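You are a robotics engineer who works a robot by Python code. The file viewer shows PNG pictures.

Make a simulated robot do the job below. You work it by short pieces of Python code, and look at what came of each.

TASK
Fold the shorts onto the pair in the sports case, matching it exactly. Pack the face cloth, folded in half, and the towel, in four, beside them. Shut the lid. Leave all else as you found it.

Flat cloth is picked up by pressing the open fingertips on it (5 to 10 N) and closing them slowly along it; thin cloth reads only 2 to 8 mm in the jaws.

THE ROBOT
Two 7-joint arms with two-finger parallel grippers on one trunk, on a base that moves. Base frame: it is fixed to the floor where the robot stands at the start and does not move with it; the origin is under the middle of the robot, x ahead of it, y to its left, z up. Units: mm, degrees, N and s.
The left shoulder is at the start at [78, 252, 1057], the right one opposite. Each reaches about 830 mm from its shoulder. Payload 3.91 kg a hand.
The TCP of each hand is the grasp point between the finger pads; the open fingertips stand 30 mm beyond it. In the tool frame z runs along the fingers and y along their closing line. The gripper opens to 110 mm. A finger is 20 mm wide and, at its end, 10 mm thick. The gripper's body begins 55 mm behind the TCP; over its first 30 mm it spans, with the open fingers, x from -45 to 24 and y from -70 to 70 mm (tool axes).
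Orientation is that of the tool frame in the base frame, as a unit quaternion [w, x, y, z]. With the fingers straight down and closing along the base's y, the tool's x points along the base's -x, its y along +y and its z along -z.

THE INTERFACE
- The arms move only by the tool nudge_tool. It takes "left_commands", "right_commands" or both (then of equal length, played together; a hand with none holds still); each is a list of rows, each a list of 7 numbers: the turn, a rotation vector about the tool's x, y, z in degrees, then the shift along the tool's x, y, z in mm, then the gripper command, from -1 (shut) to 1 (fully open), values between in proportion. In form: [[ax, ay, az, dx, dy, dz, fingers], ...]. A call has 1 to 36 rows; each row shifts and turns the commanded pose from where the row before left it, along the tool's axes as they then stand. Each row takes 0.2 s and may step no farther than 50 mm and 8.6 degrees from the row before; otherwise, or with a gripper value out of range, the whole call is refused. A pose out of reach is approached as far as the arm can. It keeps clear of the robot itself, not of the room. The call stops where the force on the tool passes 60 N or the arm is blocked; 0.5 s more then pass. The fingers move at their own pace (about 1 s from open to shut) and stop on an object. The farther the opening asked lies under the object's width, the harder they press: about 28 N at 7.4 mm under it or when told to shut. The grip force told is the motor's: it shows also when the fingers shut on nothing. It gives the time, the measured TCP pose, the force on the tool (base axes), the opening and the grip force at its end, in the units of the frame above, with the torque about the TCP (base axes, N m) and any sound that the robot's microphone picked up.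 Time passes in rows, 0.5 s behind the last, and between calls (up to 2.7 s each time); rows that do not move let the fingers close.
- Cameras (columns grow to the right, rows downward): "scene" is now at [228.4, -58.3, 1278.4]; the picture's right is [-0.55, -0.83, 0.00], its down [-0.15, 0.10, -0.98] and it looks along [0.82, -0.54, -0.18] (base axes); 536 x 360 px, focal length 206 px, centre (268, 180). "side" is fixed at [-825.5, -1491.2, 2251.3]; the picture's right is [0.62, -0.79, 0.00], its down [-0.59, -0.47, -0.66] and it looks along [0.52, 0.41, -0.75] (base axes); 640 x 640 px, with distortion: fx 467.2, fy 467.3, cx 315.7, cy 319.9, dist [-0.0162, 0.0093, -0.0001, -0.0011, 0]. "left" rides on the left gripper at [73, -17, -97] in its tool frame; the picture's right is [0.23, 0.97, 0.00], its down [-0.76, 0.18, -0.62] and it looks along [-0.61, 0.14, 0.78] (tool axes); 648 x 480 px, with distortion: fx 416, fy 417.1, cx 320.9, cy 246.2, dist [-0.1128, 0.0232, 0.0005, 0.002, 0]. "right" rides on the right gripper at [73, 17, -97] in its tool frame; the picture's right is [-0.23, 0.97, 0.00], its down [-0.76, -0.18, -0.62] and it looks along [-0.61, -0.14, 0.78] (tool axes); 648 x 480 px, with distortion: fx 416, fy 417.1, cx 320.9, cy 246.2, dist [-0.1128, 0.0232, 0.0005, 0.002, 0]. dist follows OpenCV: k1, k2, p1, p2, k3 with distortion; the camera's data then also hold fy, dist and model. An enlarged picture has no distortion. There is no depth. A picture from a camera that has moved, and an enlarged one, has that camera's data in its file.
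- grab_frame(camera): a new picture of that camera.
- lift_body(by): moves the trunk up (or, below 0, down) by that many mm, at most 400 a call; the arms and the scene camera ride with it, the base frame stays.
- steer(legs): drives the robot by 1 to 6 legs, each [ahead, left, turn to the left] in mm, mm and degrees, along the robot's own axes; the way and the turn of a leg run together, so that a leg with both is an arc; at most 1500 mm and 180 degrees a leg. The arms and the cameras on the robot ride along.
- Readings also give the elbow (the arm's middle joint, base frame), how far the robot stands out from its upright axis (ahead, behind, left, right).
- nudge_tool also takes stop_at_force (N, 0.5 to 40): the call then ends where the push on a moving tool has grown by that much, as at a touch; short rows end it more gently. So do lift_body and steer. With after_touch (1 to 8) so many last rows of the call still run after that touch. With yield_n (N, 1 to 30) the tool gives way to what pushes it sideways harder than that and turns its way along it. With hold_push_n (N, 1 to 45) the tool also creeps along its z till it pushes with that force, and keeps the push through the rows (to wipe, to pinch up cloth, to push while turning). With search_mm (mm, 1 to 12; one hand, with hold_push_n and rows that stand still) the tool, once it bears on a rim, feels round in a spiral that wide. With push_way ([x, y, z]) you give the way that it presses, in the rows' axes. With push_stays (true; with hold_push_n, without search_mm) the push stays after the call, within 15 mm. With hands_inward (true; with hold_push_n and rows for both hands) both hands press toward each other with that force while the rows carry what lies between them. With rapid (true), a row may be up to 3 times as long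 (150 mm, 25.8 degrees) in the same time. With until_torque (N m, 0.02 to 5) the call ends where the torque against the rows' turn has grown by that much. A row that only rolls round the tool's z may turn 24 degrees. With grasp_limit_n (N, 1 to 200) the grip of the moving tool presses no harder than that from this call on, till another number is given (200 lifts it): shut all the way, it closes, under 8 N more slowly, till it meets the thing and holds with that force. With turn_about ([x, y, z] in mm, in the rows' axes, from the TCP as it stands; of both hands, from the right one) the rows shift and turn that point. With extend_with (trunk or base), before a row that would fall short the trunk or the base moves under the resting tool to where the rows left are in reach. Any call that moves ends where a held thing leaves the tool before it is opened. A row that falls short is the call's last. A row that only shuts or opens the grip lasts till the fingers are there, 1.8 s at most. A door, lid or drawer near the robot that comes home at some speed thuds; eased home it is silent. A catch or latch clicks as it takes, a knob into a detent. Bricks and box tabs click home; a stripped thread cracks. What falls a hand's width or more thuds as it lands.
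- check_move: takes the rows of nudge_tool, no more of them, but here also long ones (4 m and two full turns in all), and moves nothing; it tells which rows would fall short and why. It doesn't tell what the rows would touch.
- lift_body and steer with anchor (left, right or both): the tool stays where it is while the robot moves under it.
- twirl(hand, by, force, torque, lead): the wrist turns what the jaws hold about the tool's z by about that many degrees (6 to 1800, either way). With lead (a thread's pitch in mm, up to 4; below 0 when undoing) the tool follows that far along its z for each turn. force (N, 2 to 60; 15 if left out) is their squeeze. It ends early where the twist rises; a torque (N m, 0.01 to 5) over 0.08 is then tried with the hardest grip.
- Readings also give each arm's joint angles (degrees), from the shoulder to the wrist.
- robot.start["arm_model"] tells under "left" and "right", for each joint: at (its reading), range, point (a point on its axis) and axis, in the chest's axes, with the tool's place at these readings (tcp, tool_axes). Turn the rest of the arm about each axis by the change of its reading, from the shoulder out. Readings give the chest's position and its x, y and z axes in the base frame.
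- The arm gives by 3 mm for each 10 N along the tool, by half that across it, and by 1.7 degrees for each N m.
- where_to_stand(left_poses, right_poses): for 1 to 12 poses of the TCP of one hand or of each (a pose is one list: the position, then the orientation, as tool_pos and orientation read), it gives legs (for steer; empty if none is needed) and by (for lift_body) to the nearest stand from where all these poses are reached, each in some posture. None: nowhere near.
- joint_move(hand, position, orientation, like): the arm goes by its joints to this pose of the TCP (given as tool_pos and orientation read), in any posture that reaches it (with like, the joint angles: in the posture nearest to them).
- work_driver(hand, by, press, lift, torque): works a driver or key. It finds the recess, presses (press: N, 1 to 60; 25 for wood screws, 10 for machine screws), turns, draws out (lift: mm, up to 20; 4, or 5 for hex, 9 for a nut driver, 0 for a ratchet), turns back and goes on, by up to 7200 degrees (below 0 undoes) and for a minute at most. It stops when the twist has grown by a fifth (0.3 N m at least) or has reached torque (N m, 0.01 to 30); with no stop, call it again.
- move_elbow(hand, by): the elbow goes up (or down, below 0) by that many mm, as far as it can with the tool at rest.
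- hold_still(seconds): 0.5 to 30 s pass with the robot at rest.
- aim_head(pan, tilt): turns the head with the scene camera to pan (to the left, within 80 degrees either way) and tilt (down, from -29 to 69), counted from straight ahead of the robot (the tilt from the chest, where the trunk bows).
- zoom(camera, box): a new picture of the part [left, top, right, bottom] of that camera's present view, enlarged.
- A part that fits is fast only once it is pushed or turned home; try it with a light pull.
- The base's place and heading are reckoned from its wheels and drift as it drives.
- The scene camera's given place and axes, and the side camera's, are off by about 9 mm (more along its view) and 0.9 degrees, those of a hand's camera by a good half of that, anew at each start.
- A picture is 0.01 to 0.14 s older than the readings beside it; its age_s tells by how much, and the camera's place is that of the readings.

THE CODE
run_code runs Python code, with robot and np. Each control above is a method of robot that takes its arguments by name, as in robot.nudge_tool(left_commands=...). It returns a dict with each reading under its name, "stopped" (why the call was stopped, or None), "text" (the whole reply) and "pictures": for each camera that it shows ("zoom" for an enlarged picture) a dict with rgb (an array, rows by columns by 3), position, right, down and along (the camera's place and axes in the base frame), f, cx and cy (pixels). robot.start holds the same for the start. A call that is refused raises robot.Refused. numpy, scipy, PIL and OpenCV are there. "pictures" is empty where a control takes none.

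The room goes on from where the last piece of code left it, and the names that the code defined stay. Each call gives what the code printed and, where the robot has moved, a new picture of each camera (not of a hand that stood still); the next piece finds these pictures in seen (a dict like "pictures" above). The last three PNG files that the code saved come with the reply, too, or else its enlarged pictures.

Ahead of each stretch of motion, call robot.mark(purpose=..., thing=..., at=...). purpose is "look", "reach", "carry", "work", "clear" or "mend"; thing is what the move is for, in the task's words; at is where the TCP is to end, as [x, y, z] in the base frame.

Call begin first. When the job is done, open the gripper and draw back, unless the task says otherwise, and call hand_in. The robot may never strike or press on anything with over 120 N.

Request:
begin()

```text
The code runs in /workdir/runs/start0.
clock: 0.0
left_tool_pos: [495.8, 63.2, 1174.9]
left_orientation: [0.0, 0.002, 1.0, 0.0]
left_force: [0.0, 0.0, 0.0]
left_ft_torque: [0.0, 0.0, 0.0]
left_grip_width: 109.9
left_grasp_force: 0.1
left_joint angles: [160.3, 14.5, -92.1, 72.2, -56.6, 107.4, -117.9]
left_elbow: [338.9, 306.1, 1257.0]
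right_tool_pos: [393.9, -290.4, 1172.0]
right_orientation: [0.002, 0.003, 1.0, -0.001]
right_force: [0.0, 0.0, 0.0]
right_ft_torque: [0.0, 0.0, 0.0]
right_grip_width: 109.9
right_grasp_force: 0.0
right_joint angles: [169.4, 54.4, -93.5, 104.3, -53.0, 115.3, -122.2]
right_elbow: [229.1, -505.1, 1214.0]
trunk travel left (down, up): [-319.0, 195.0]
robot x, y, heading: [-0.4, -2.6, -0.1]
stands out: [550.0, 310.0, 380.0, 570.0]
chest position: [61.0, 0.1, 1067.3]
chest axes: [[0.8426, 0.0, -0.5386], [0.0, 1.0, 0.0], [0.5386, 0.0, 0.8426]]
head pan, tilt: [-33.5, 10.6]
at 0 s; pictures: scene, right, left, side
```

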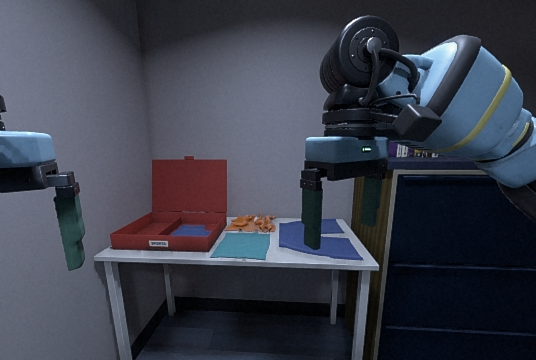

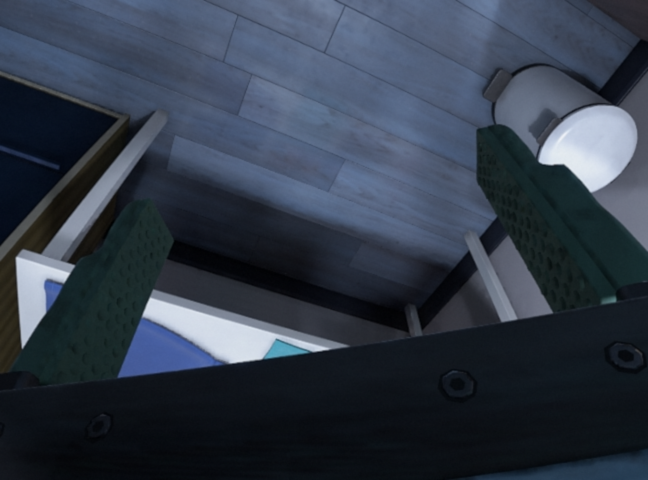

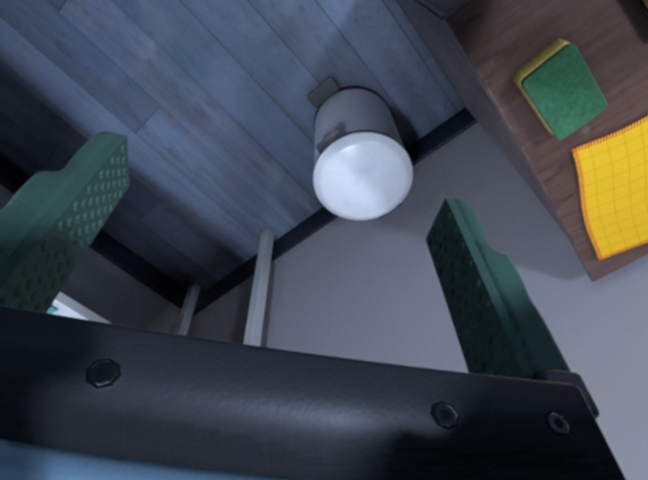

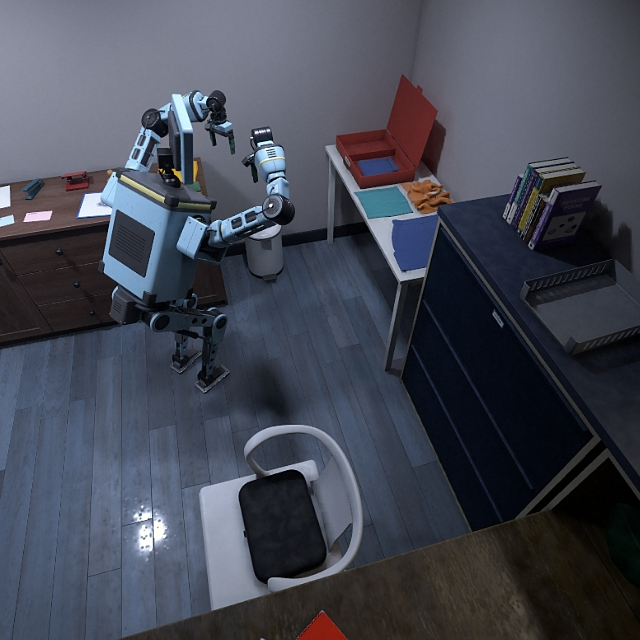

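```python
import numpy as np
print(robot.start.keys())
for k,v in robot.start.items():
    if k not in('pictures','text'): print(k,v)
print({k:{a:b for a,b in v.items() if a!='rgb'} for k,v in robot.start['pictures'].items()})
z1=robot.zoom(camera='scene',box=[90,140,240,280])
z2=robot.zoom(camera='scene',box=[200,190,390,290])
z3=robot.zoom(camera='side',box=[310,60,490,300])
print(z3['text'])
```

```text
dict_keys(['stopped', 'text', 'clock', 'left_tool_pos', 'left_orientation', 'left_force', 'left_ft_torque', 'left_grip_width', 'left_grasp_force', 'left_joint angles', 'left_elbow', 'right_tool_pos', 'right_orientation', 'right_force', 'right_ft_torque', 'right_grip_width', 'right_grasp_force', 'right_joint angles', 'right_elbow', 'trunk travel left (down, up)', 'robot x, y, heading', 'stands out', 'chest position', 'chest axes', 'head pan, tilt', 'pictures', 'arm_model'])
stopped None
clock 0.0
left_tool_pos [495.8, 63.2, 1174.9]
left_orientation [0.0, 0.002, 1.0, 0.0]
left_force [0.0, 0.0, 0.0]
left_ft_torque [0.0, 0.0, 0.0]
left_grip_width 109.9
left_grasp_force 0.1
left_joint angles [160.3, 14.5, -92.1, 72.2, -56.6, 107.4, -117.9]
left_elbow [338.9, 306.1, 1257.0]
right_tool_pos [393.9, -290.4, 1172.0]
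right_orientation [0.002, 0.003, 1.0, -0.001]
right_force [0.0, 0.0, 0.0]
right_ft_torque [0.0, 0.0, 0.0]
right_grip_width 109.9
right_grasp_force 0.0
right_joint angles [169.4, 54.4, -93.5, 104.3, -53.0, 115.3, -122.2]
right_elbow [229.1, -505.1, 1214.0]
trunk travel left (down, up) [-319.0, 195.0]
robot x, y, heading [-0.4, -2.6, -0.1]
stands out [550.0, 310.0, 380.0, 570.0]
chest position [61.0, 0.1, 1067.3]
chest axes [[0.8426, 0.0, -0.5386], [0.0, 1.0, 0.0], [0.5386, 0.0, 0.8426]]
head pan, tilt [-33.5, 10.6]
arm_model {'left': {'at': [160.29, 14.52, -92.11, 72.2, -56.6, 107.43, -117.94], 'range': [[-66.0, 170.0], [-23.0, 147.0], [-147.0, 147.0], [2.0, 144.0], [-164.0, 164.0], [-115.0, 115.0], [-172.0, 172.0]], 'point': [[20.0, 182.0, 0.0], [20.0, 252.0, 0.0], [52.6, 277.0, 91.0], [132.2, 306.4, 310.0], [161.4, 239.4, 382.3], [206.0, 63.0, 484.9], [235.6, 63.1, 438.6]], 'axis': [[0.0, -1.0, 0.0], [-0.9414, 0.0, 0.3373], [-0.3265, -0.2507, -0.9113], [0.9376, 0.0357, -0.3458], [-0.2133, 0.8444, -0.4913], [0.7453, 0.4658, 0.477], [-0.5388, -0.0007, 0.8425]], 'slides': [False, False, False, False, False, False, False], 'tcp': [308.4, 63.2, 324.9], 'tool_axes': [[-0.8424, 0.0031, -0.5388], [0.0023, 1.0, 0.0023], [0.5388, 0.0007, -0.8425]]}, 'right': {'at': [169.35, 54.39, -93.52, 104.25, -53.04, 115.32, -122.21], 'range': [[-66.0, 170.0], [-23.0, 147.0], [-147.0, 147.0], [2.0, 144.0], [-164.0, 164.0], [-115.0, 115.0], [-172.0, 172.0]], 'point': [[20.0, -182.0, 0.0], [20.0, -252.0, 0.0], [30.7, -333.2, 57.1], [62.1, -505.1, 214.0], [84.2, -449.5, 297.5], [121.3, -290.0, 427.2], [151.0, -290.1, 381.0]], 'axis': [[0.0, -1.0, 0.0], [0.9828, 0.0, -0.1848], [0.1076, -0.813, 0.5722], [-0.9717, 0.0358, 0.2335], [0.1774, 0.7634, 0.6211], [-0.709, 0.5368, -0.4574], [0.5411, -0.0018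, -0.8409]], 'slides': [False, False, False, False, False, False, False], 'tcp': [224.1, -290.3, 267.5], 'tool_axes': [[-0.8409, 0.0044, -0.5411], [0.0047, 1.0, 0.0008], [0.5411, -0.0018, -0.8409]]}}
{'scene': {'position': array([ 228.4,  -58.3, 1278.4]), 'right': array([-0.5523, -0.8337,  0.    ]), 'down': array([-0.1534,  0.1016, -0.9829]), 'along': array([ 0.8194, -0.5428, -0.184 ]), 'f': 205.8, 'cx': 268.0, 'cy': 180.0, 'age_s': 0.1}, 'right': {'position': array([ 320.5, -272. , 1268.4]), 'right': array([ 2.314e-01,  9.728e-01, -3.000e-04]), 'down': array([ 0.7595, -0.1804,  0.6249]), 'along': array([ 0.6078, -0.1448, -0.7808]), 'f': 416.0, 'cx': 320.9, 'cy': 246.2, 'fy': 417.1, 'dist': array([-0.1128,  0.0232,  0.0005,  0.002 ,  0.    ]), 'model': 'radial', 'age_s': 0.086}, 'left': {'position': array([ 422.9,   46.8, 1272.5]), 'right': array([-0.2244,  0.9745,  0.0018]), 'down': array([0.7626, 0.1745, 0.6229]), 'along': array([ 0.6067,  0.1411, -0.7823]), 'f': 416.0, 'cx': 320.9, 'cy': 246.2, 'fy': 417.1, 'dist': array([-0.1128,  0.0232,  0.0005,  0.002 ,  0.    ]), 'model': 'radial', 'age_s': 0.081}, 'side': {'position': array([ -825.5, -1491.2,  2251.3]), 'right': array([ 0.6178, -0.7864,  0.    ]), 'down': array([-0.5919, -0.465 , -0.6583]), 'along': array([ 0.5177,  0.4067, -0.7527]), 'f': 467.2, 'cx': 315.7, 'cy': 319.9, 'fy': 467.3, 'dist': array([-0.0162,  0.0093, -0.0001, -0.0011,  0.    ]), 'model': 'radial', 'age_s': 0.093}}
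2.65 times; it has an f, cx and cy of its own
at 0 s; pictures: 002_zoom.png, 003_zoom.png, 004_zoom.png
```

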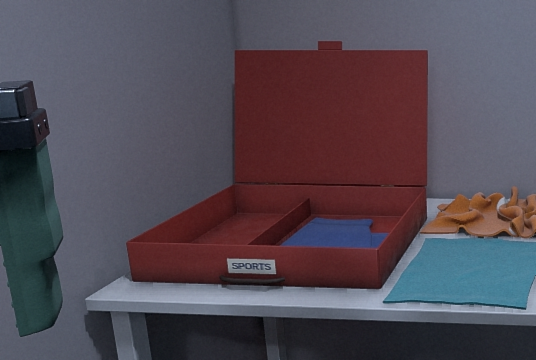

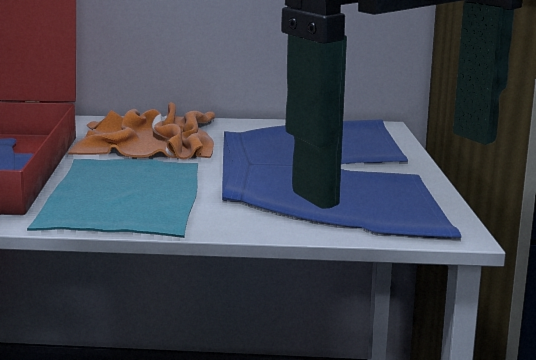

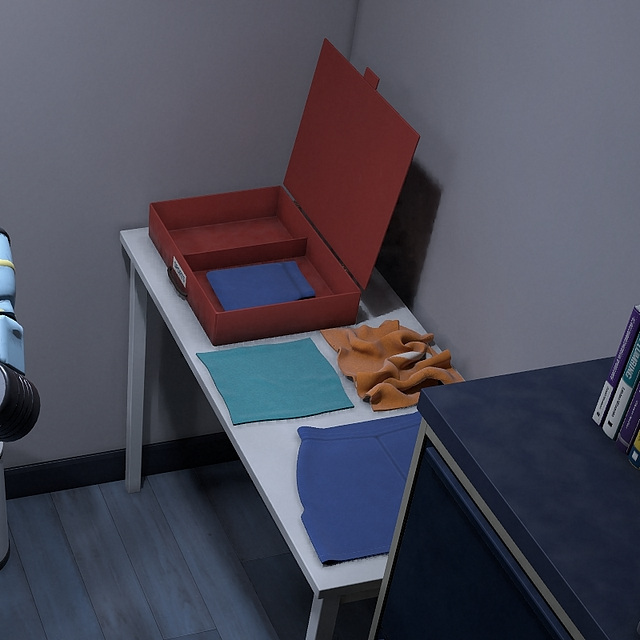

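```python
import cv2
from PIL import Image
from scipy.spatial.transform import Rotation as Rot
def ray(p,u,v):
    if 'dist' in p and p.get('dist') is not None:
        K=np.array([[p['f'],0,p['cx']],[0,p.get('fy',p['f']),p['cy']],[0,0,1]])
        x,y=cv2.undistortPoints(np.array([[[u,v]]],float),K,np.array(p['dist'],float))[0,0]
    else:
        x=(u-p['cx'])/p['f'];y=(v-p['cy'])/p.get('fy',p['f'])
    d=np.array(p['along'])+x*np.array(p['right'])+y*np.array(p['down'])
    return np.array(p['position'],float),d/np.linalg.norm(d)
def onz(p,u,v,z):
    o,d=ray(p,u,v);return o+d*(z-o[2])/d[2]
def tri(*obs):
    A=np.zeros((3,3));b=np.zeros(3);rs=[]
    for p,u,v in obs:
        o,d=ray(p,u,v);M=np.eye(3)-np.outer(d,d);A+=M;b+=M@o;rs.append((o,M))
    x=np.linalg.solve(A,b)
    return x,[round(float(np.linalg.norm(M@(x-o))),1) for o,M in rs]
def proj(p,X):
    X=np.atleast_2d(np.array(X,float))-np.array(p['position'])
    c=np.stack([X@np.array(p['right']),X@np.array(p['down']),X@np.array(p['along'])],1)
    K=np.array([[p['f'],0,p['cx']],[0,p.get('fy',p['f']),p['cy']],[0,0,1]])
    D=np.array(p['dist'],float) if p.get('dist') is not None else np.zeros(5)
    return cv2.projectPoints(c.reshape(-1,1,3),np.zeros(3),np.zeros(3),K,D)[0].reshape(-1,2)
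np.set_printoptions(precision=1,suppress=True)
Z1=z1['pictures']['zoom'];Z2=z2['pictures']['zoom'];Z3=z3['pictures']['zoom']
print({a:b for a,b in Z3.items() if a!='rgb'})
# table corners
print('FL',tri((Z1,86,299),(Z3,120,231)))
print('FR',tri((Z2,504,253),(Z3,319,591)))
print('case FL top',tri((Z1,128,243),(Z3,150,204)))
print('case FR top',tri((Z1,379,249),(Z3,216,314)))
print('case BR top',tri((Z1,427,187),(Z3,361,293)))
print('case BL top',tri((Z1,234,184),(Z3,281,186)))
print('lid TL',tri((Z1,235,51),(Z3,325,39)))
print('lid TR',tri((Z1,428,50),(Z3,419,136)))
print('teal FL',tri((Z2,27,230),(Z3,196,354)))
print('teal FR',tri((Z2,184,236),(Z3,234,424)))
print('teal BR',tri((Z2,198,163),(Z3,353,406)))
print('teal BL',tri((Z2,75,159),(Z3,310,339)))
print('shorts',tri((Z2,460,238),(Z3,323,564)),tri((Z2,222,197),(Z3,298,428)))
z4=robot.zoom(camera='side',box=[350,135,420,205])
z5=robot.zoom(camera='side',box=[390,160,470,240])
z6=robot.zoom(camera='side',box=[0,130,220,260])
```

```text
{'position': array([ -825.5, -1491.2,  2251.3]), 'right': array([ 0.6, -0.8,  0. ]), 'down': array([-0.6, -0.5, -0.7]), 'along': array([ 0.5,  0.4, -0.8]), 'f': 1237.8, 'cx': 94.9, 'cy': 692.6, 'age_s': 0.093}
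FL (array([1319.2,  119.6,  797.1]), [5.1, 5.1])
FR (array([ 609.6, -852.6,  778.2]), [3.8, 3.8])
case FL top (array([1347.8,   57.2,  870. ]), [5.6, 5.6])
case FR top (array([1081.3, -305.7,  865.3]), [1.0, 1.0])
case BR top (array([1333. , -496.8,  864.6]), [1.1, 1.1])
case BL top (array([1607.6, -126.5,  867. ]), [5.3, 5.3])
lid TL (array([1668.5, -159.3, 1175.1]), [7.9, 7.9])
lid TR (array([1389.2, -532.6, 1177.1]), [4.6, 4.6])
teal FL (array([1035.9, -293.6,  790.7]), [0.5, 0.5])
teal FR (array([ 892.7, -484.8,  787.9]), [0.8, 0.8])
teal BR (array([1082.2, -638.2,  790.2]), [0.3, 0.3])
teal BL (array([1227.7, -449.6,  791. ]), [0.4, 0.4])
shorts (array([ 662.8, -826.1,  785. ]), [2.3, 2.3]) (array([ 947.2, -594.5,  795.2]), [0.8, 0.8])
at 0 s; pictures: 005_zoom.png, 006_zoom.png, 007_zoom.png
```

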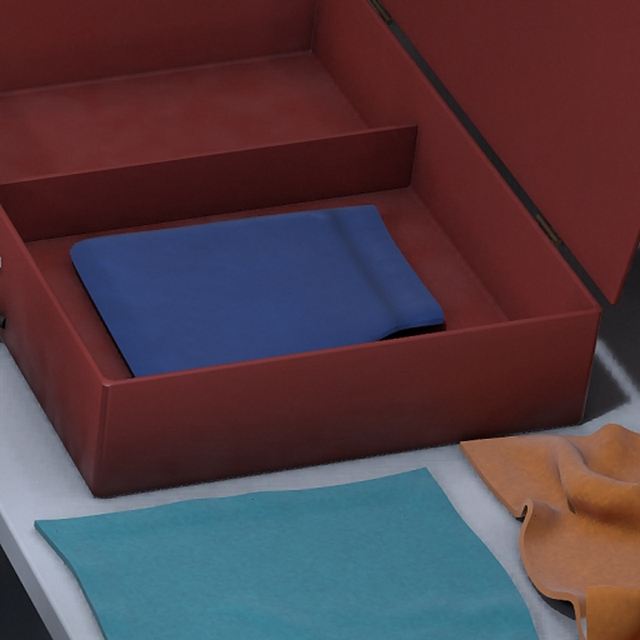

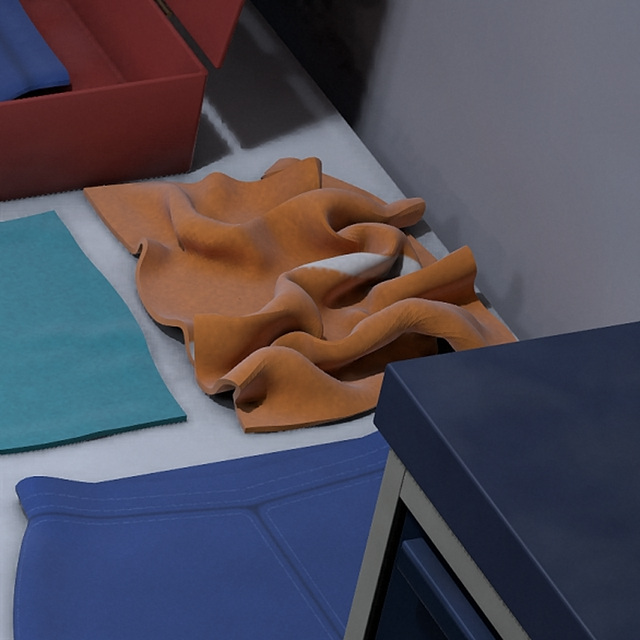

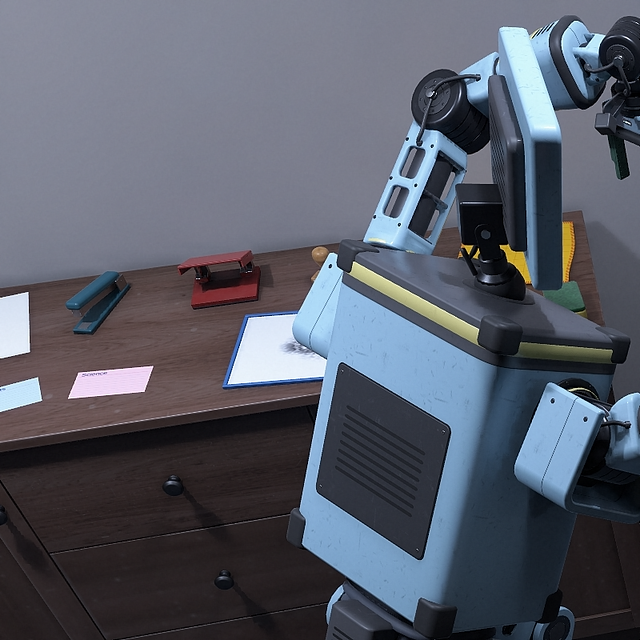

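```python
za=robot.zoom(camera='scene',box=[330,130,480,260])
zb=robot.zoom(camera='scene',box=[160,205,230,252])
zc=robot.zoom(camera='side',box=[370,170,560,400])
ZA=za['pictures']['zoom'];ZB=zb['pictures']['zoom'];ZC=zc['pictures']['zoom']
```

```text
at 0 s; pictures: 008_zoom.png, 009_zoom.png, 010_zoom.png
```

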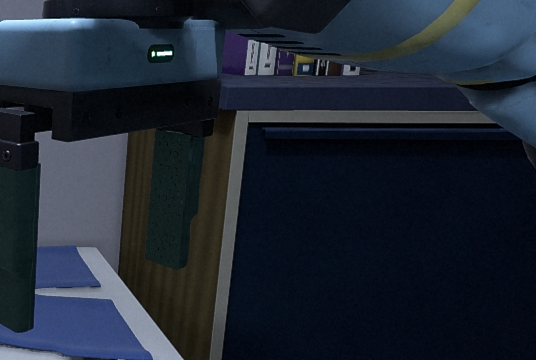

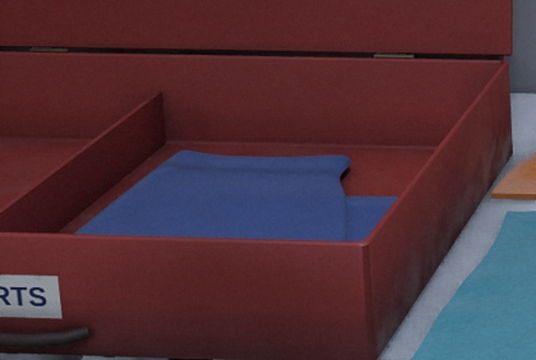

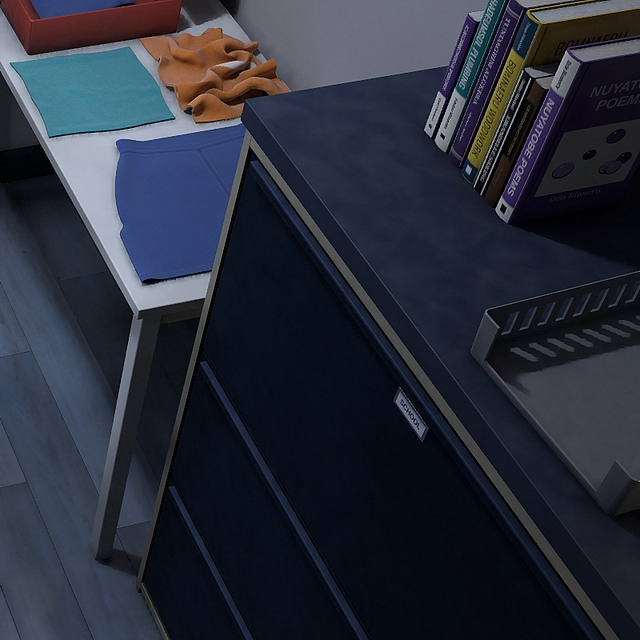

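```python
th0=np.radians(-36.6)
O0=np.array([609.6,-852.6,0])
def toT(P,O=None,th=None):
    O=O0 if O is None else O; th=th0 if th is None else th
    P=np.array(P,float)-O
    c,s=np.cos(th),np.sin(th)
    return np.stack([P[...,0]*c+P[...,1]*s,-P[...,0]*s+P[...,1]*c,P[...,2]],-1)
for n,o in dict(cabtop=((ZA,221,88),(ZC,244,99)),cab2=((ZA,236,111),(ZC,247,131)),FL=((Z1,86,299),(Z3,120,231)),
   cFL=((Z1,128,243),(Z3,150,204)),cFR=((Z1,379,249),(Z3,216,314)),cBR=((Z1,427,187),(Z3,361,293)),cBL=((Z1,234,184),(Z3,281,186)),
   lidL=((Z1,235,51),(Z3,325,39)),lidR=((Z1,428,50),(Z3,419,136)),tFL=((Z2,27,230),(Z3,196,354)),tFR=((Z2,184,236),(Z3,234,424)),tBR=((Z2,198,163),(Z3,353,406)),tBL=((Z2,75,159),(Z3,310,339))).items():
    x,e=tri(*o);print(n,toT(x),e)
print('cab foot',toT(onz(ZC,141,590,0)),'leg foot',toT(onz(ZC,100,560,0)))
for uv in [(403,122),(222,197),(223,132),(383,120),(407,162),(341,164),(418,175),(460,238),(365,230)]:
    print(uv,toT(onz(Z2,*uv,785)))
print('robot',toT([0,0,0]))
sd=robot.start['pictures']['side']
print('feet',toT(onz(sd,230,372,0)),toT(onz(sd,205,393,0)),toT(onz(sd,178,374,0)), onz(sd,230,372,0),onz(sd,205,393,0))
print('bin',toT(onz(sd,268,280,0)),'chair',toT(onz(sd,300,430,750)))
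```

```text
cabtop [  80.7  -33.1 1195.2] [2.5, 2.5]
cab2 [  81.   -58.9 1160.7] [3.3, 3.3]
FL [  -9.9 1203.6  797.1] [5.1, 5.1]
cFL [  50.2 1170.6  870. ] [5.6, 5.6]
cFR [ 52.6 720.3 865.3] [1.0, 1.0]
cBR [368.6 717.  864.6] [1.1, 1.1]
cBL [ 368.2 1178.   867. ] [5.3, 5.3]
lidL [ 436.7 1187.9 1175.1] [7.9, 7.9]
lidR [ 435.1  721.7 1177.1] [4.6, 4.6]
tFL [  9.  702.9 790.7] [0.5, 0.5]
tFR [  8.  464.1 787.9] [0.8, 0.8]
tBR [251.5 453.9 790.2] [0.3, 0.3]
tBL [255.9 692.1 791. ] [0.4, 0.4]
cab foot [ 94.1 -56.4   0. ] leg foot [39.2 36.6  0. ]
(403, 122) [499.9  -3.4 785. ]
(222, 197) [134.6 408.1 785. ]
(223, 132) [419.1 406.7 785. ]
(383, 120) [510.   38.8 785. ]
(407, 162) [289.2  51.7 785. ]
(341, 164) [273.6 180.7 785. ]
(418, 175) [235.   48.4 785. ]
(460, 238) [ 30.9  52.7 785. ]
(365, 230) [ 45.1 189.3 785. ]
robot [-997.7  321.     0. ]
feet [-842.1  273.3    0. ] [-999.1  167.6    0. ] [-1136.2   338.7     0. ] [  96.5 -131.1    0. ] [ -92.6 -122.4    0. ]
bin [-475.5  972.     0. ] chair [-615.8 -586.6  750. ]
at 0 s; pictures: none, as the robot has not moved
```

```python
from scipy.optimize import least_squares
AM=robot.start['arm_model']
def q2R(q): return Rot.from_quat([q[1],q[2],q[3],q[0]]).as_matrix()
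def R2q(R):
    q=Rot.from_matrix(R).as_quat();return [float(q[3]),float(q[0]),float(q[1]),float(q[2])]
def fk(h,q):
    m=AM[h];R=np.eye(3);t=np.zeros(3);pts=[]
    for i in range(7):
        p=np.array(m['point'][i]);a=np.array(m['axis'][i]);a=a/np.linalg.norm(a)
        pts.append(R@p+t)
        Ri=Rot.from_rotvec(a*np.radians(q[i]-m['at'][i])).as_matrix()
        t=t+R@(p-Ri@p);R=R@Ri
    return R@np.array(m['tcp'])+t,R@np.array(m['tool_axes']).T,np.array(pts)
S=robot.start
def chest(S): return np.array(S['chest position']),np.array(S['chest axes']).T
c,C=chest(S)
for h in('left','right'):
    p,R,pts=fk(h,S[h+'_joint angles']);print(c+C@p,(C@R).round(2));print(c+pts@C.T)
def Rdown(yaw=0,tilt=0,tdir=0):
    # yaw 0: tool x to -X, y +Y, z down ; tilt: fingers lean towards heading tdir
    R=Rot.from_euler('z',yaw,degrees=True).as_matrix()@np.diag([-1.,1,-1])
    ax=np.array([np.sin(np.radians(tdir)),-np.cos(np.radians(tdir)),0])
    return Rot.from_rotvec(ax*np.radians(tilt)).as_matrix()@R
print(Rdown(0,30,0))
for bx,by in [(-150,450),(-200,450),(-150,520)]:
  for yaw in (0,90,-90):
    r=robot.where_to_stand(left_poses=[[400-bx,385-by,815]+R2q(Rdown(yaw))],right_poses=[[480-bx,75-by,815]+R2q(Rdown(yaw))])
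    print(bx,by,yaw,r['text'])
```

```text
[ 495.8   63.  1175. ] [[-1.  0.  0.]
 [ 0.  1.  0.]
 [-0.  0. -1.]]
[[  77.9  182.1 1056.5]
 [  77.9  252.1 1056.5]
 [ 154.3  277.1 1115.7]
 [ 339.3  306.4 1257.4]
 [ 402.8  239.4 1302.6]
 [ 495.6   62.9 1365. ]
 [ 495.6   63.  1310. ]]
[ 393.6 -290.  1172.2] [[-1.  0.  0.]
 [ 0.  1. -0.]
 [-0. -0. -1.]]
[[  77.9 -181.9 1056.5]
 [  77.9 -251.9 1056.5]
 [ 117.6 -333.1 1098.9]
 [ 228.4 -505.  1214.3]
 [ 291.9 -449.4 1272.8]
 [ 392.8 -289.8 1362.1]
 [ 393.  -289.9 1307.2]]
[[-0.9  0.   0.5]
 [ 0.   1.   0. ]
 [-0.5  0.  -0.9]]
-150 450 0 legs: [[75.0, 0.0, 0.0]]
by: 0.0
-150 450 90 legs: [[75.0, 0.0, 0.0]]
by: 0.0
-150 450 -90 legs: [[75.0, 0.0, 0.0]]
by: 0.0
-200 450 0 legs: [[150.0, 0.0, 0.0]]
by: 0.0
-200 450 90 legs: [[150.0, 0.0, 0.0]]
by: 0.0
-200 450 -90 legs: [[150.0, 0.0, 0.0]]
by: 0.0
-150 520 0 legs: [[75.0, -75.0, 0.0]]
by: 0.0
-150 520 90 legs: [[75.0, -75.0, 0.0]]
by: 0.0
-150 520 -90 legs: [[75.0, -75.0, 0.0]]
by: 0.0
at 0 s; pictures: scene, side
```

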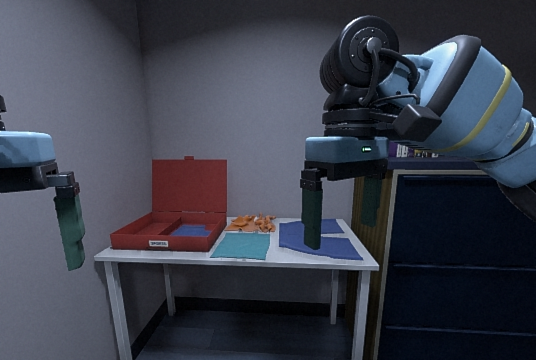

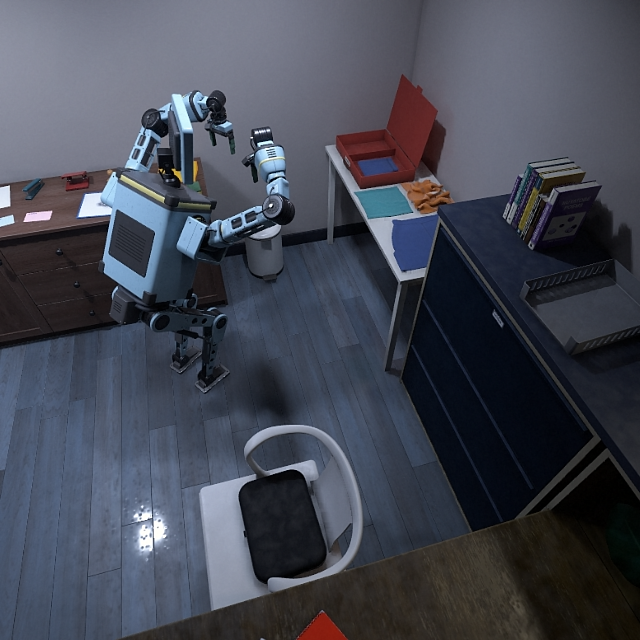

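```python
def fromT(P,O=None,th=None):
    O=O0 if O is None else O; th=th0 if th is None else th
    P=np.array(P,float);c,s=np.cos(th),np.sin(th)
    return np.stack([P[...,0]*c-P[...,1]*s,P[...,0]*s+P[...,1]*c,P[...,2]],-1)+O
def leg_to(S,X,Y,hd=0):
    x,y,h=S['robot x, y, heading'];g=fromT([X,Y,0])
    d=Rot.from_euler('z',-h,degrees=True).apply([g[0]-x,g[1]-y,0])
    t=np.degrees(th0)+hd-h
    a=Rot.from_euler('z',-t/2,degrees=True).apply(d)/np.sinc(np.radians(t)/2/np.pi)
    return [float(a[0]),float(a[1]),float(t)]
robot.mark(purpose='reach',thing='shorts',at=[float(v) for v in fromT([300,240,1250])])
S=robot.lift_body(by=100);print(S['text'])
lg=leg_to(S,-170,520);print(lg)
S=robot.steer(legs=[lg]);print(S['text'])
print(toT(S['robot x, y, heading'][:2]+[0]))
S=robot.aim_head(pan=0,tilt=45);print(S['text'])
```

```text
clock: 1.8
left_tool_pos: [496.8, 62.7, 1273.9]
left_orientation: [-0.001, 0.002, 1.0, 0.0]
left_force: [-0.4, 0.2, 0.3]
left_ft_torque: [-0.02, -0.06, 0.0]
left_grip_width: 109.9
left_grasp_force: 0.2
left_joint angles: [144.2, 12.1, -79.8, 66.9, -67.8, 115.0, -117.8]
left_elbow: [345.1, 293.0, 1323.9]
right_tool_pos: [395.3, -290.7, 1270.6]
right_orientation: [0.001, 0.003, 1.0, 0.0]
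right_force: [0.1, 0.0, 0.3]
right_ft_torque: [-0.01, 0.0, -0.01]
right_grip_width: 109.9
right_grasp_force: 0.0
right_joint angles: [159.7, 52.7, -93.7, 100.9, -55.3, 115.2, -124.5]
right_elbow: [220.1, -499.0, 1313.8]
trunk travel left (down, up): [-419.0, 95.0]
robot x, y, heading: [-0.3, -2.6, -0.1]
stands out: [550.0, 280.0, 370.0, 570.0]
chest position: [41.3, -0.1, 1165.1]
chest axes: [[0.9073, 0.0001, -0.4204], [0.0, 1.0, 0.0001], [0.4204, -0.0001, 0.9073]]
head pan, tilt: [-33.5, 10.6]
[862.3900604815102, -68.84605803938283, -36.5]
clock: 6.7
left_tool_pos: [1226.1, -576.4, 1274.6]
left_orientation: [0.0, 0.312, 0.95, -0.001]
left_force: [0.1, 0.0, 0.1]
left_ft_torque: [-0.01, 0.01, -0.01]
left_grip_width: 109.9
left_grasp_force: 0.1
left_joint angles: [144.3, 12.1, -79.8, 67.0, -67.8, 115.0, -117.8]
left_elbow: [1240.0, -301.0, 1324.2]
right_tool_pos: [935.3, -801.5, 1271.5]
right_orientation: [0.001, 0.313, 0.95, -0.001]
right_force: [0.1, 0.1, 0.0]
right_ft_torque: [-0.01, 0.01, 0.01]
right_grip_width: 109.9
right_grasp_force: 0.0
right_joint angles: [159.9, 52.7, -93.6, 100.9, -55.2, 115.2, -124.5]
right_elbow: [670.9, -865.9, 1315.0]
trunk travel left (down, up): [-419.0, 96.0]
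robot x, y, heading: [787.8, -335.2, -36.1]
stands out: [550.0, 280.0, 370.0, 570.0]
chest position: [821.3, -358.3, 1165.1]
chest axes: [[0.7325, -0.5357, -0.4201], [0.5903, 0.8072, 0.0], [0.3391, -0.248, 0.9075]]
head pan, tilt: [-33.5, 10.6]
[-165.4  521.6    0. ]
clock: 8.1
left_tool_pos: [1225.9, -576.3, 1274.9]
left_orientation: [0.0, 0.312, 0.95, -0.001]
left_force: [0.0, 0.1, 0.1]
left_ft_torque: [-0.02, 0.0, 0.0]
left_grip_width: 109.9
left_grasp_force: 0.1
left_joint angles: [144.3, 12.1, -79.8, 67.0, -67.8, 115.0, -117.8]
left_elbow: [1240.2, -301.1, 1324.8]
right_tool_pos: [935.1, -801.5, 1271.7]
right_orientation: [0.001, 0.313, 0.95, -0.001]
right_force: [-0.1, 0.0, 0.0]
right_ft_torque: [0.01, 0.0, 0.01]
right_grip_width: 109.9
right_grasp_force: 0.0
right_joint angles: [159.9, 52.7, -93.6, 100.9, -55.2, 115.2, -124.5]
right_elbow: [670.9, -865.9, 1315.0]
trunk travel left (down, up): [-419.0, 96.0]
robot x, y, heading: [787.9, -335.3, -36.1]
stands out: [550.0, 280.0, 370.0, 570.0]
chest position: [821.1, -358.2, 1165.1]
chest axes: [[0.7326, -0.5358, -0.4199], [0.5903, 0.8072, 0.0], [0.3389, -0.2479, 0.9076]]
head pan, tilt: [0.1, 45.0]
at 8 s; pictures: scene, right, left, side
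```

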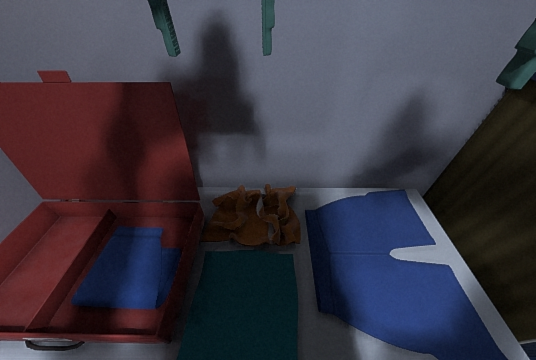

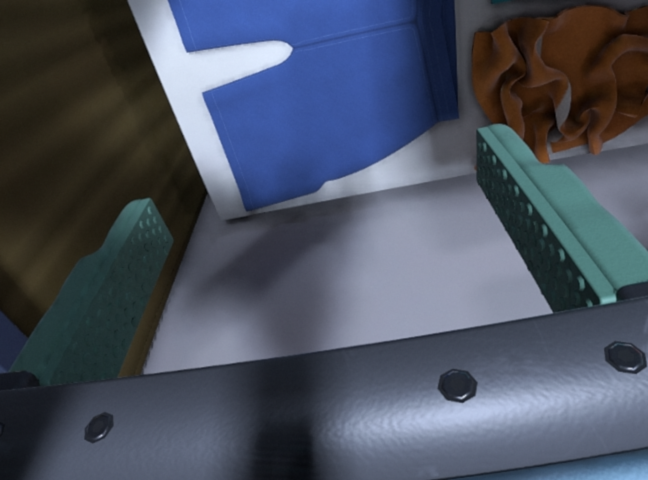

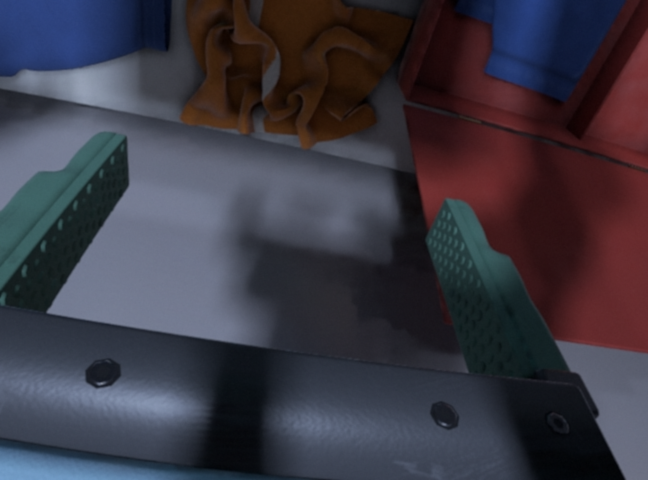

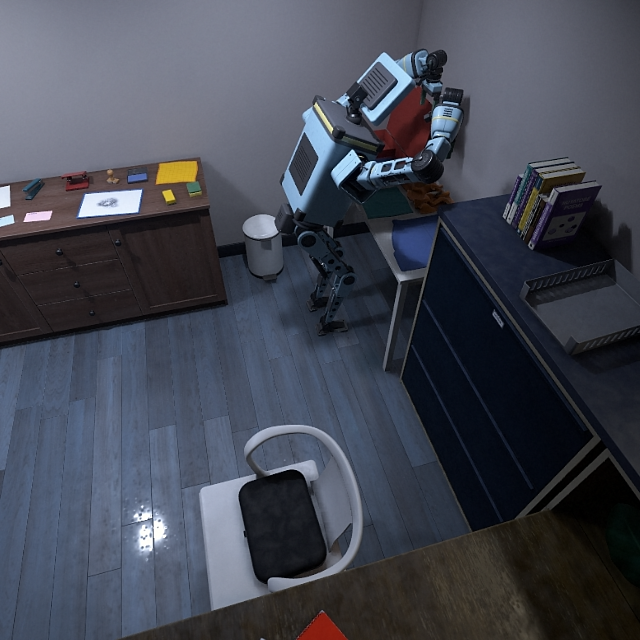

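```python
P1=dict(seen)
print({a:np.round(b,3).tolist() for a,b in seen['scene'].items() if a!='rgb'})
robot.mark(purpose='look',thing='shorts')
S=robot.aim_head(pan=0,tilt=62)
sc=robot.grab_frame(camera='scene')['pictures']['scene']
print({a:np.round(b,3).tolist() for a,b in sc.items() if a!='rgb'})
def boxfor(p,pts,m=10):
    uv=proj(p,fromT(pts));H,W=p['rgb'].shape[:2]
    return [int(max(0,uv[:,0].min()-m)),int(max(0,uv[:,1].min()-m)),int(min(W,uv[:,0].max()+m)),int(min(H,uv[:,1].max()+m))]
def show(p,name,gain=1.0,scale=2,gamma=1.0):
    im=np.clip(255*((p['rgb']/255.*gain)**gamma),0,255).astype(np.uint8)
    im=cv2.resize(im,None,fx=scale,fy=scale,interpolation=cv2.INTER_CUBIC)
    Image.fromarray(im).save(name)
ZM=robot.zoom(camera='scene',box=boxfor(sc,[[70,730,795],[70,970,795],[350,730,795],[350,970,795]],3))['pictures']['zoom']
ZS=robot.zoom(camera='scene',box=boxfor(sc,[[0,0,787],[0,430,787],[510,0,787],[510,430,787]],3))['pictures']['zoom']
show(ZM,'m.png',1.5,2,0.8);show(ZS,'s.png',1.3,2,0.8)
```

```text
{'position': [946.0, -449.5, 1325.4], 'right': [-0.589, -0.808, 0.0], 'down': [-0.572, 0.417, -0.706], 'along': [0.571, -0.416, -0.708], 'f': 205.8, 'cx': 268.0, 'cy': 180.0, 'age_s': 0.097}
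{'position': [930.0, -437.8, 1301.5], 'right': [-0.589, -0.808, 0.0], 'down': [-0.713, 0.52, -0.471], 'along': [0.38, -0.277, -0.882], 'f': 205.8, 'cx': 268.0, 'cy': 180.0, 'age_s': 0.096}
at 9 s; pictures: scene, side, m.png, s.png
```

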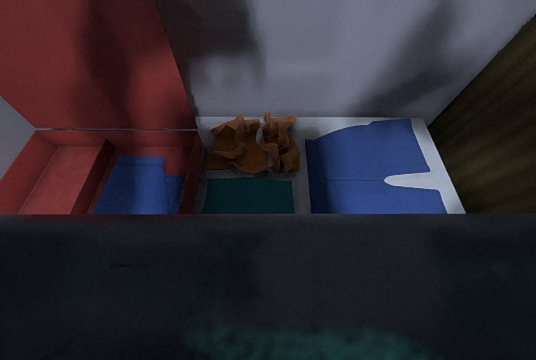

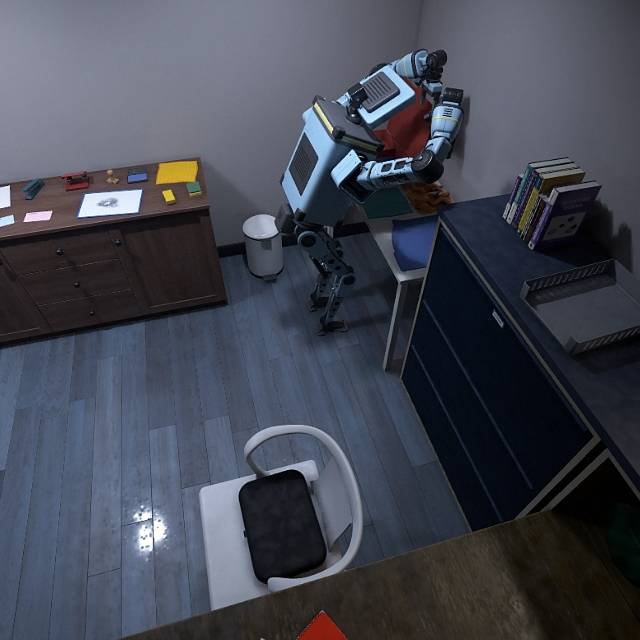

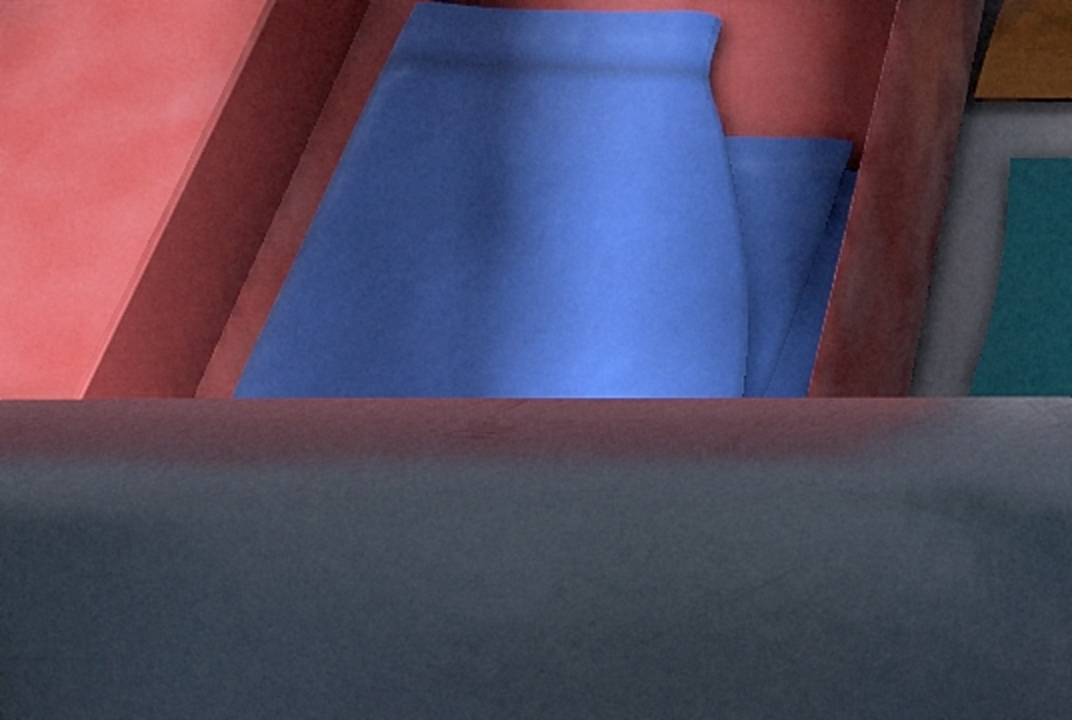

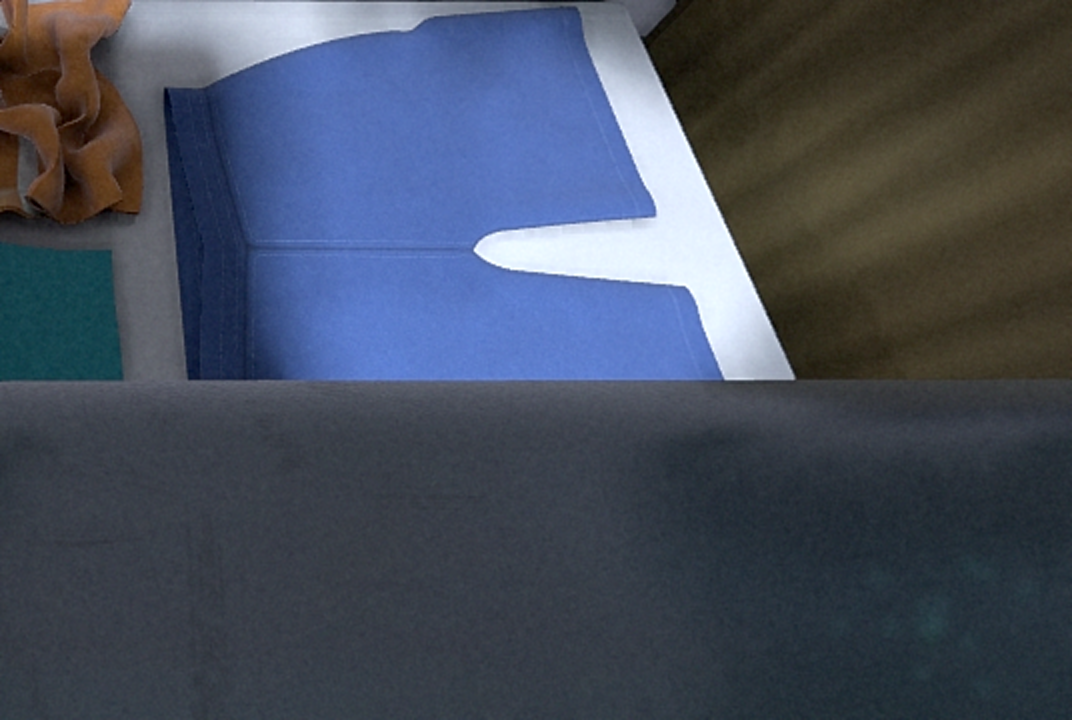

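```python
S=robot.aim_head(pan=0,tilt=47)
sc=robot.grab_frame(camera='scene')['pictures']['scene']
def ortho(p,X0,X1,Y0,Y1,z,s=2.0,gain=1.3,gamma=0.8,grid=50,name=None,marks=()):
    H=int((X1-X0)*s);W=int((Y1-Y0)*s)
    yy,xx=np.meshgrid(Y1-(np.arange(W)+.5)/s,X1-(np.arange(H)+.5)/s)
    P=fromT(np.stack([xx,yy,np.full_like(xx,z)],-1)).reshape(-1,3)-np.array(p['position'])
    a=P@np.array(p['along']);x=P@np.array(p['right'])/a;y=P@np.array(p['down'])/a
    bad=(a<=0)
    if p.get('dist') is not None:
        k1,k2,p1,p2,k3=p['dist'];r2=x*x+y*y;g=1+k1*r2+k2*r2*r2
        x,y=x*g+2*p1*x*y+p2*(r2+2*x*x),y*g+p1*(r2+2*y*y)+2*p2*x*y
    u=(p['f']*x+p['cx']-PIXOFF);v=(p.get('fy',p['f'])*y+p['cy']-PIXOFF);u[bad]=-99
    im=cv2.remap(p['rgb'],u.reshape(H,W).astype(np.float32),v.reshape(H,W).astype(np.float32),cv2.INTER_CUBIC)
    im=np.clip(255*((im/255.*gain)**gamma),0,255).astype(np.uint8)
    if grid:
        ov=im.copy()
        for X in range(int(np.ceil(X0/grid))*grid,int(X1)+1,grid):
            r=int((X1-X)*s);cv2.line(ov,(0,r),(W,r),(255,255,0),1)
        for Y in range(int(np.ceil(Y0/grid))*grid,int(Y1)+1,grid):
            c_=int((Y1-Y)*s);cv2.line(ov,(c_,0),(c_,H),(255,255,0),1)
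        im=cv2.addWeighted(im,0.72,ov,0.28,0)
        for X in range(int(np.ceil(X0/grid))*grid,int(X1)+1,grid):
            cv2.putText(im,str(X),(2,int((X1-X)*s)-2),0,0.42,(255,255,0),1)
        for Y in range(int(np.ceil(Y0/grid))*grid,int(Y1)+1,grid):
            cv2.putText(im,str(Y),(int((Y1-Y)*s)+2,12),0,0.42,(255,255,0),1)
    for m in marks: cv2.circle(im,(int((Y1-m[1])*s),int((X1-m[0])*s)),4,(255,0,255),1)
    if name: Image.fromarray(im).save(name)
    return im
PIXOFF=0.5
def zo(cam,X0,X1,Y0,Y1,z,name=None,**k):
    p=robot.grab_frame(camera=cam)['pictures'][cam]
    zp=robot.zoom(camera=cam,box=boxfor(p,[[x,y,z] for x in(X0,X1) for y in(Y0,Y1)],2))['pictures']['zoom']
    ortho(zp,X0,X1,Y0,Y1,z,name=name,**k);return zp
ZM=zo('scene',40,400,690,1020,803,'m.png',s=2.5)
ZS=zo('scene',-20,540,-40,470,790,'s.png',s=1.7)
show(ZM,'m2.png',1.5,2,0.8)
```

```text
at 11 s; pictures: scene, side, m.png, s.png, m2.png
```

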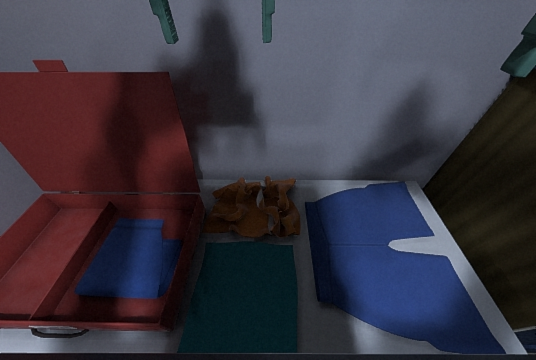

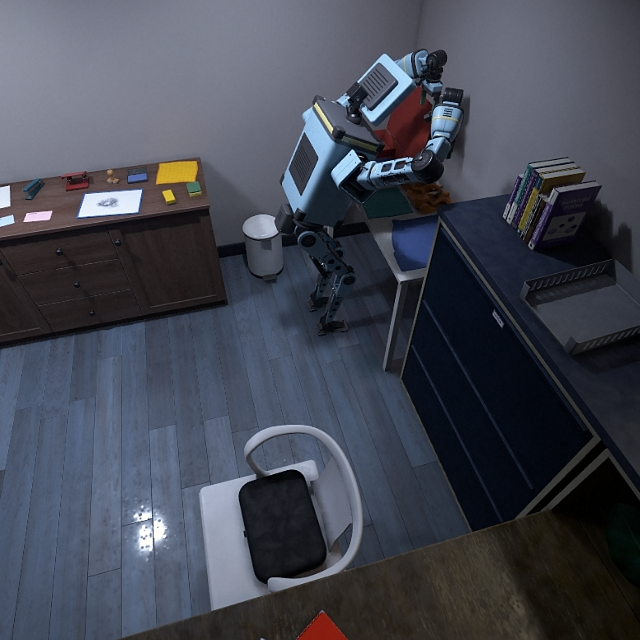

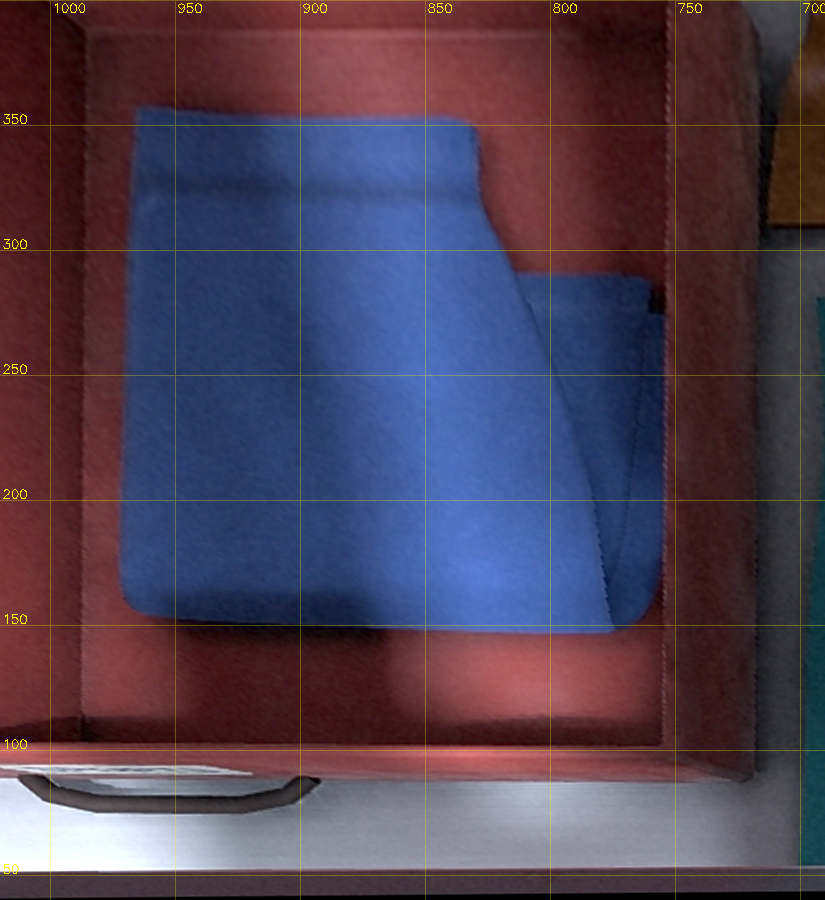

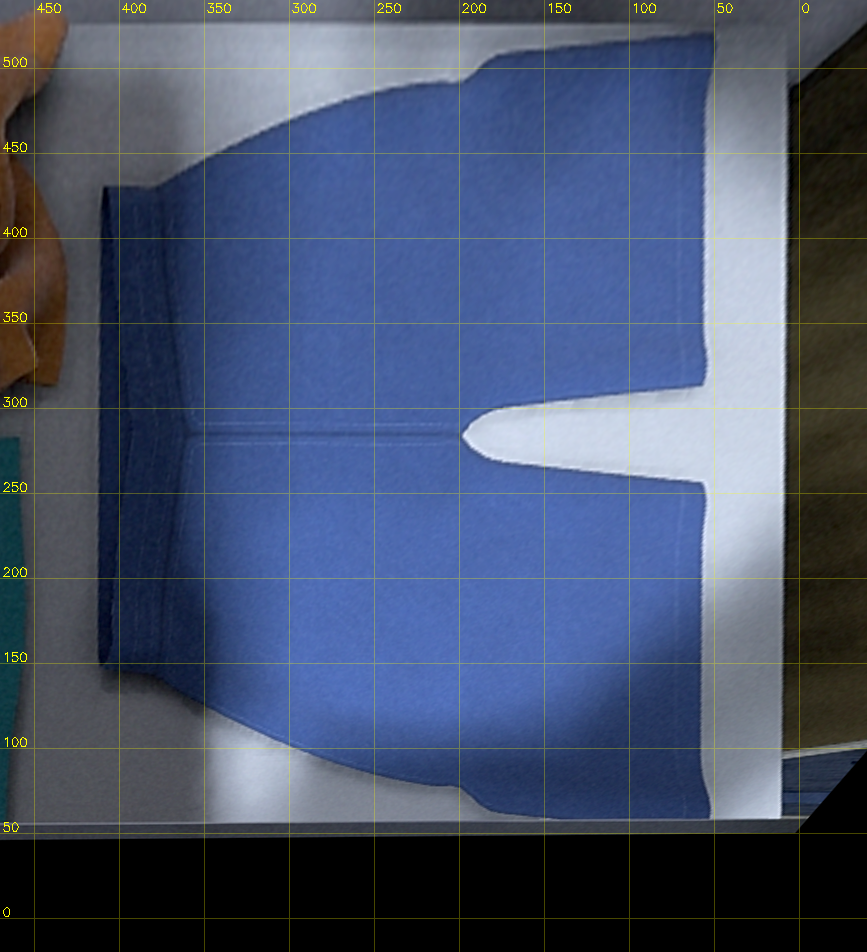

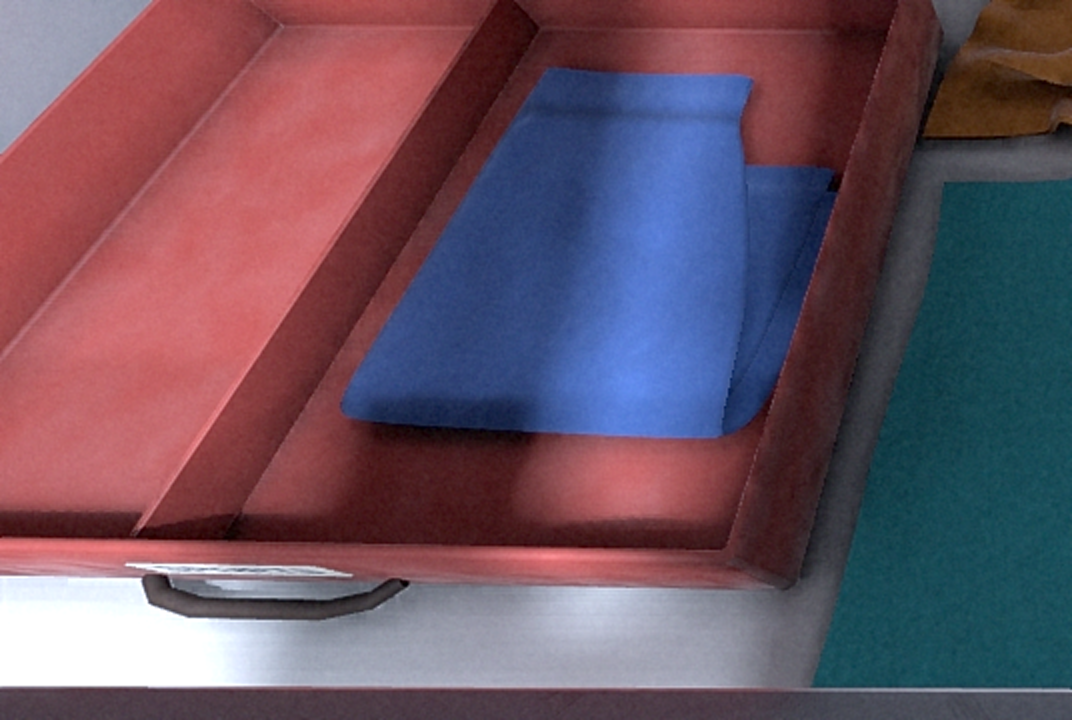

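```python
def zz(cam,pts,name,m=3,gain=1.5,gamma=0.7,scale=2):
    p=robot.grab_frame(camera=cam)['pictures'][cam]
    zp=robot.zoom(camera=cam,box=boxfor(p,pts,m))['pictures']['zoom'];show(zp,name,gain,scale,gamma);return zp
a=zz('scene',[[140,750,800],[140,850,800],[360,750,800],[360,850,800]],'a.png',gain=2)
b=zz('scene',[[140,340,790],[140,420,790],[300,340,790],[300,420,790]],'b.png',gain=2.5)
c_=zz('side',[[10,30,790],[10,420,790],[250,30,790],[250,420,790]],'c.png',scale=1.5)
```

```text
at 11 s; pictures: a.png, b.png, c.png
```

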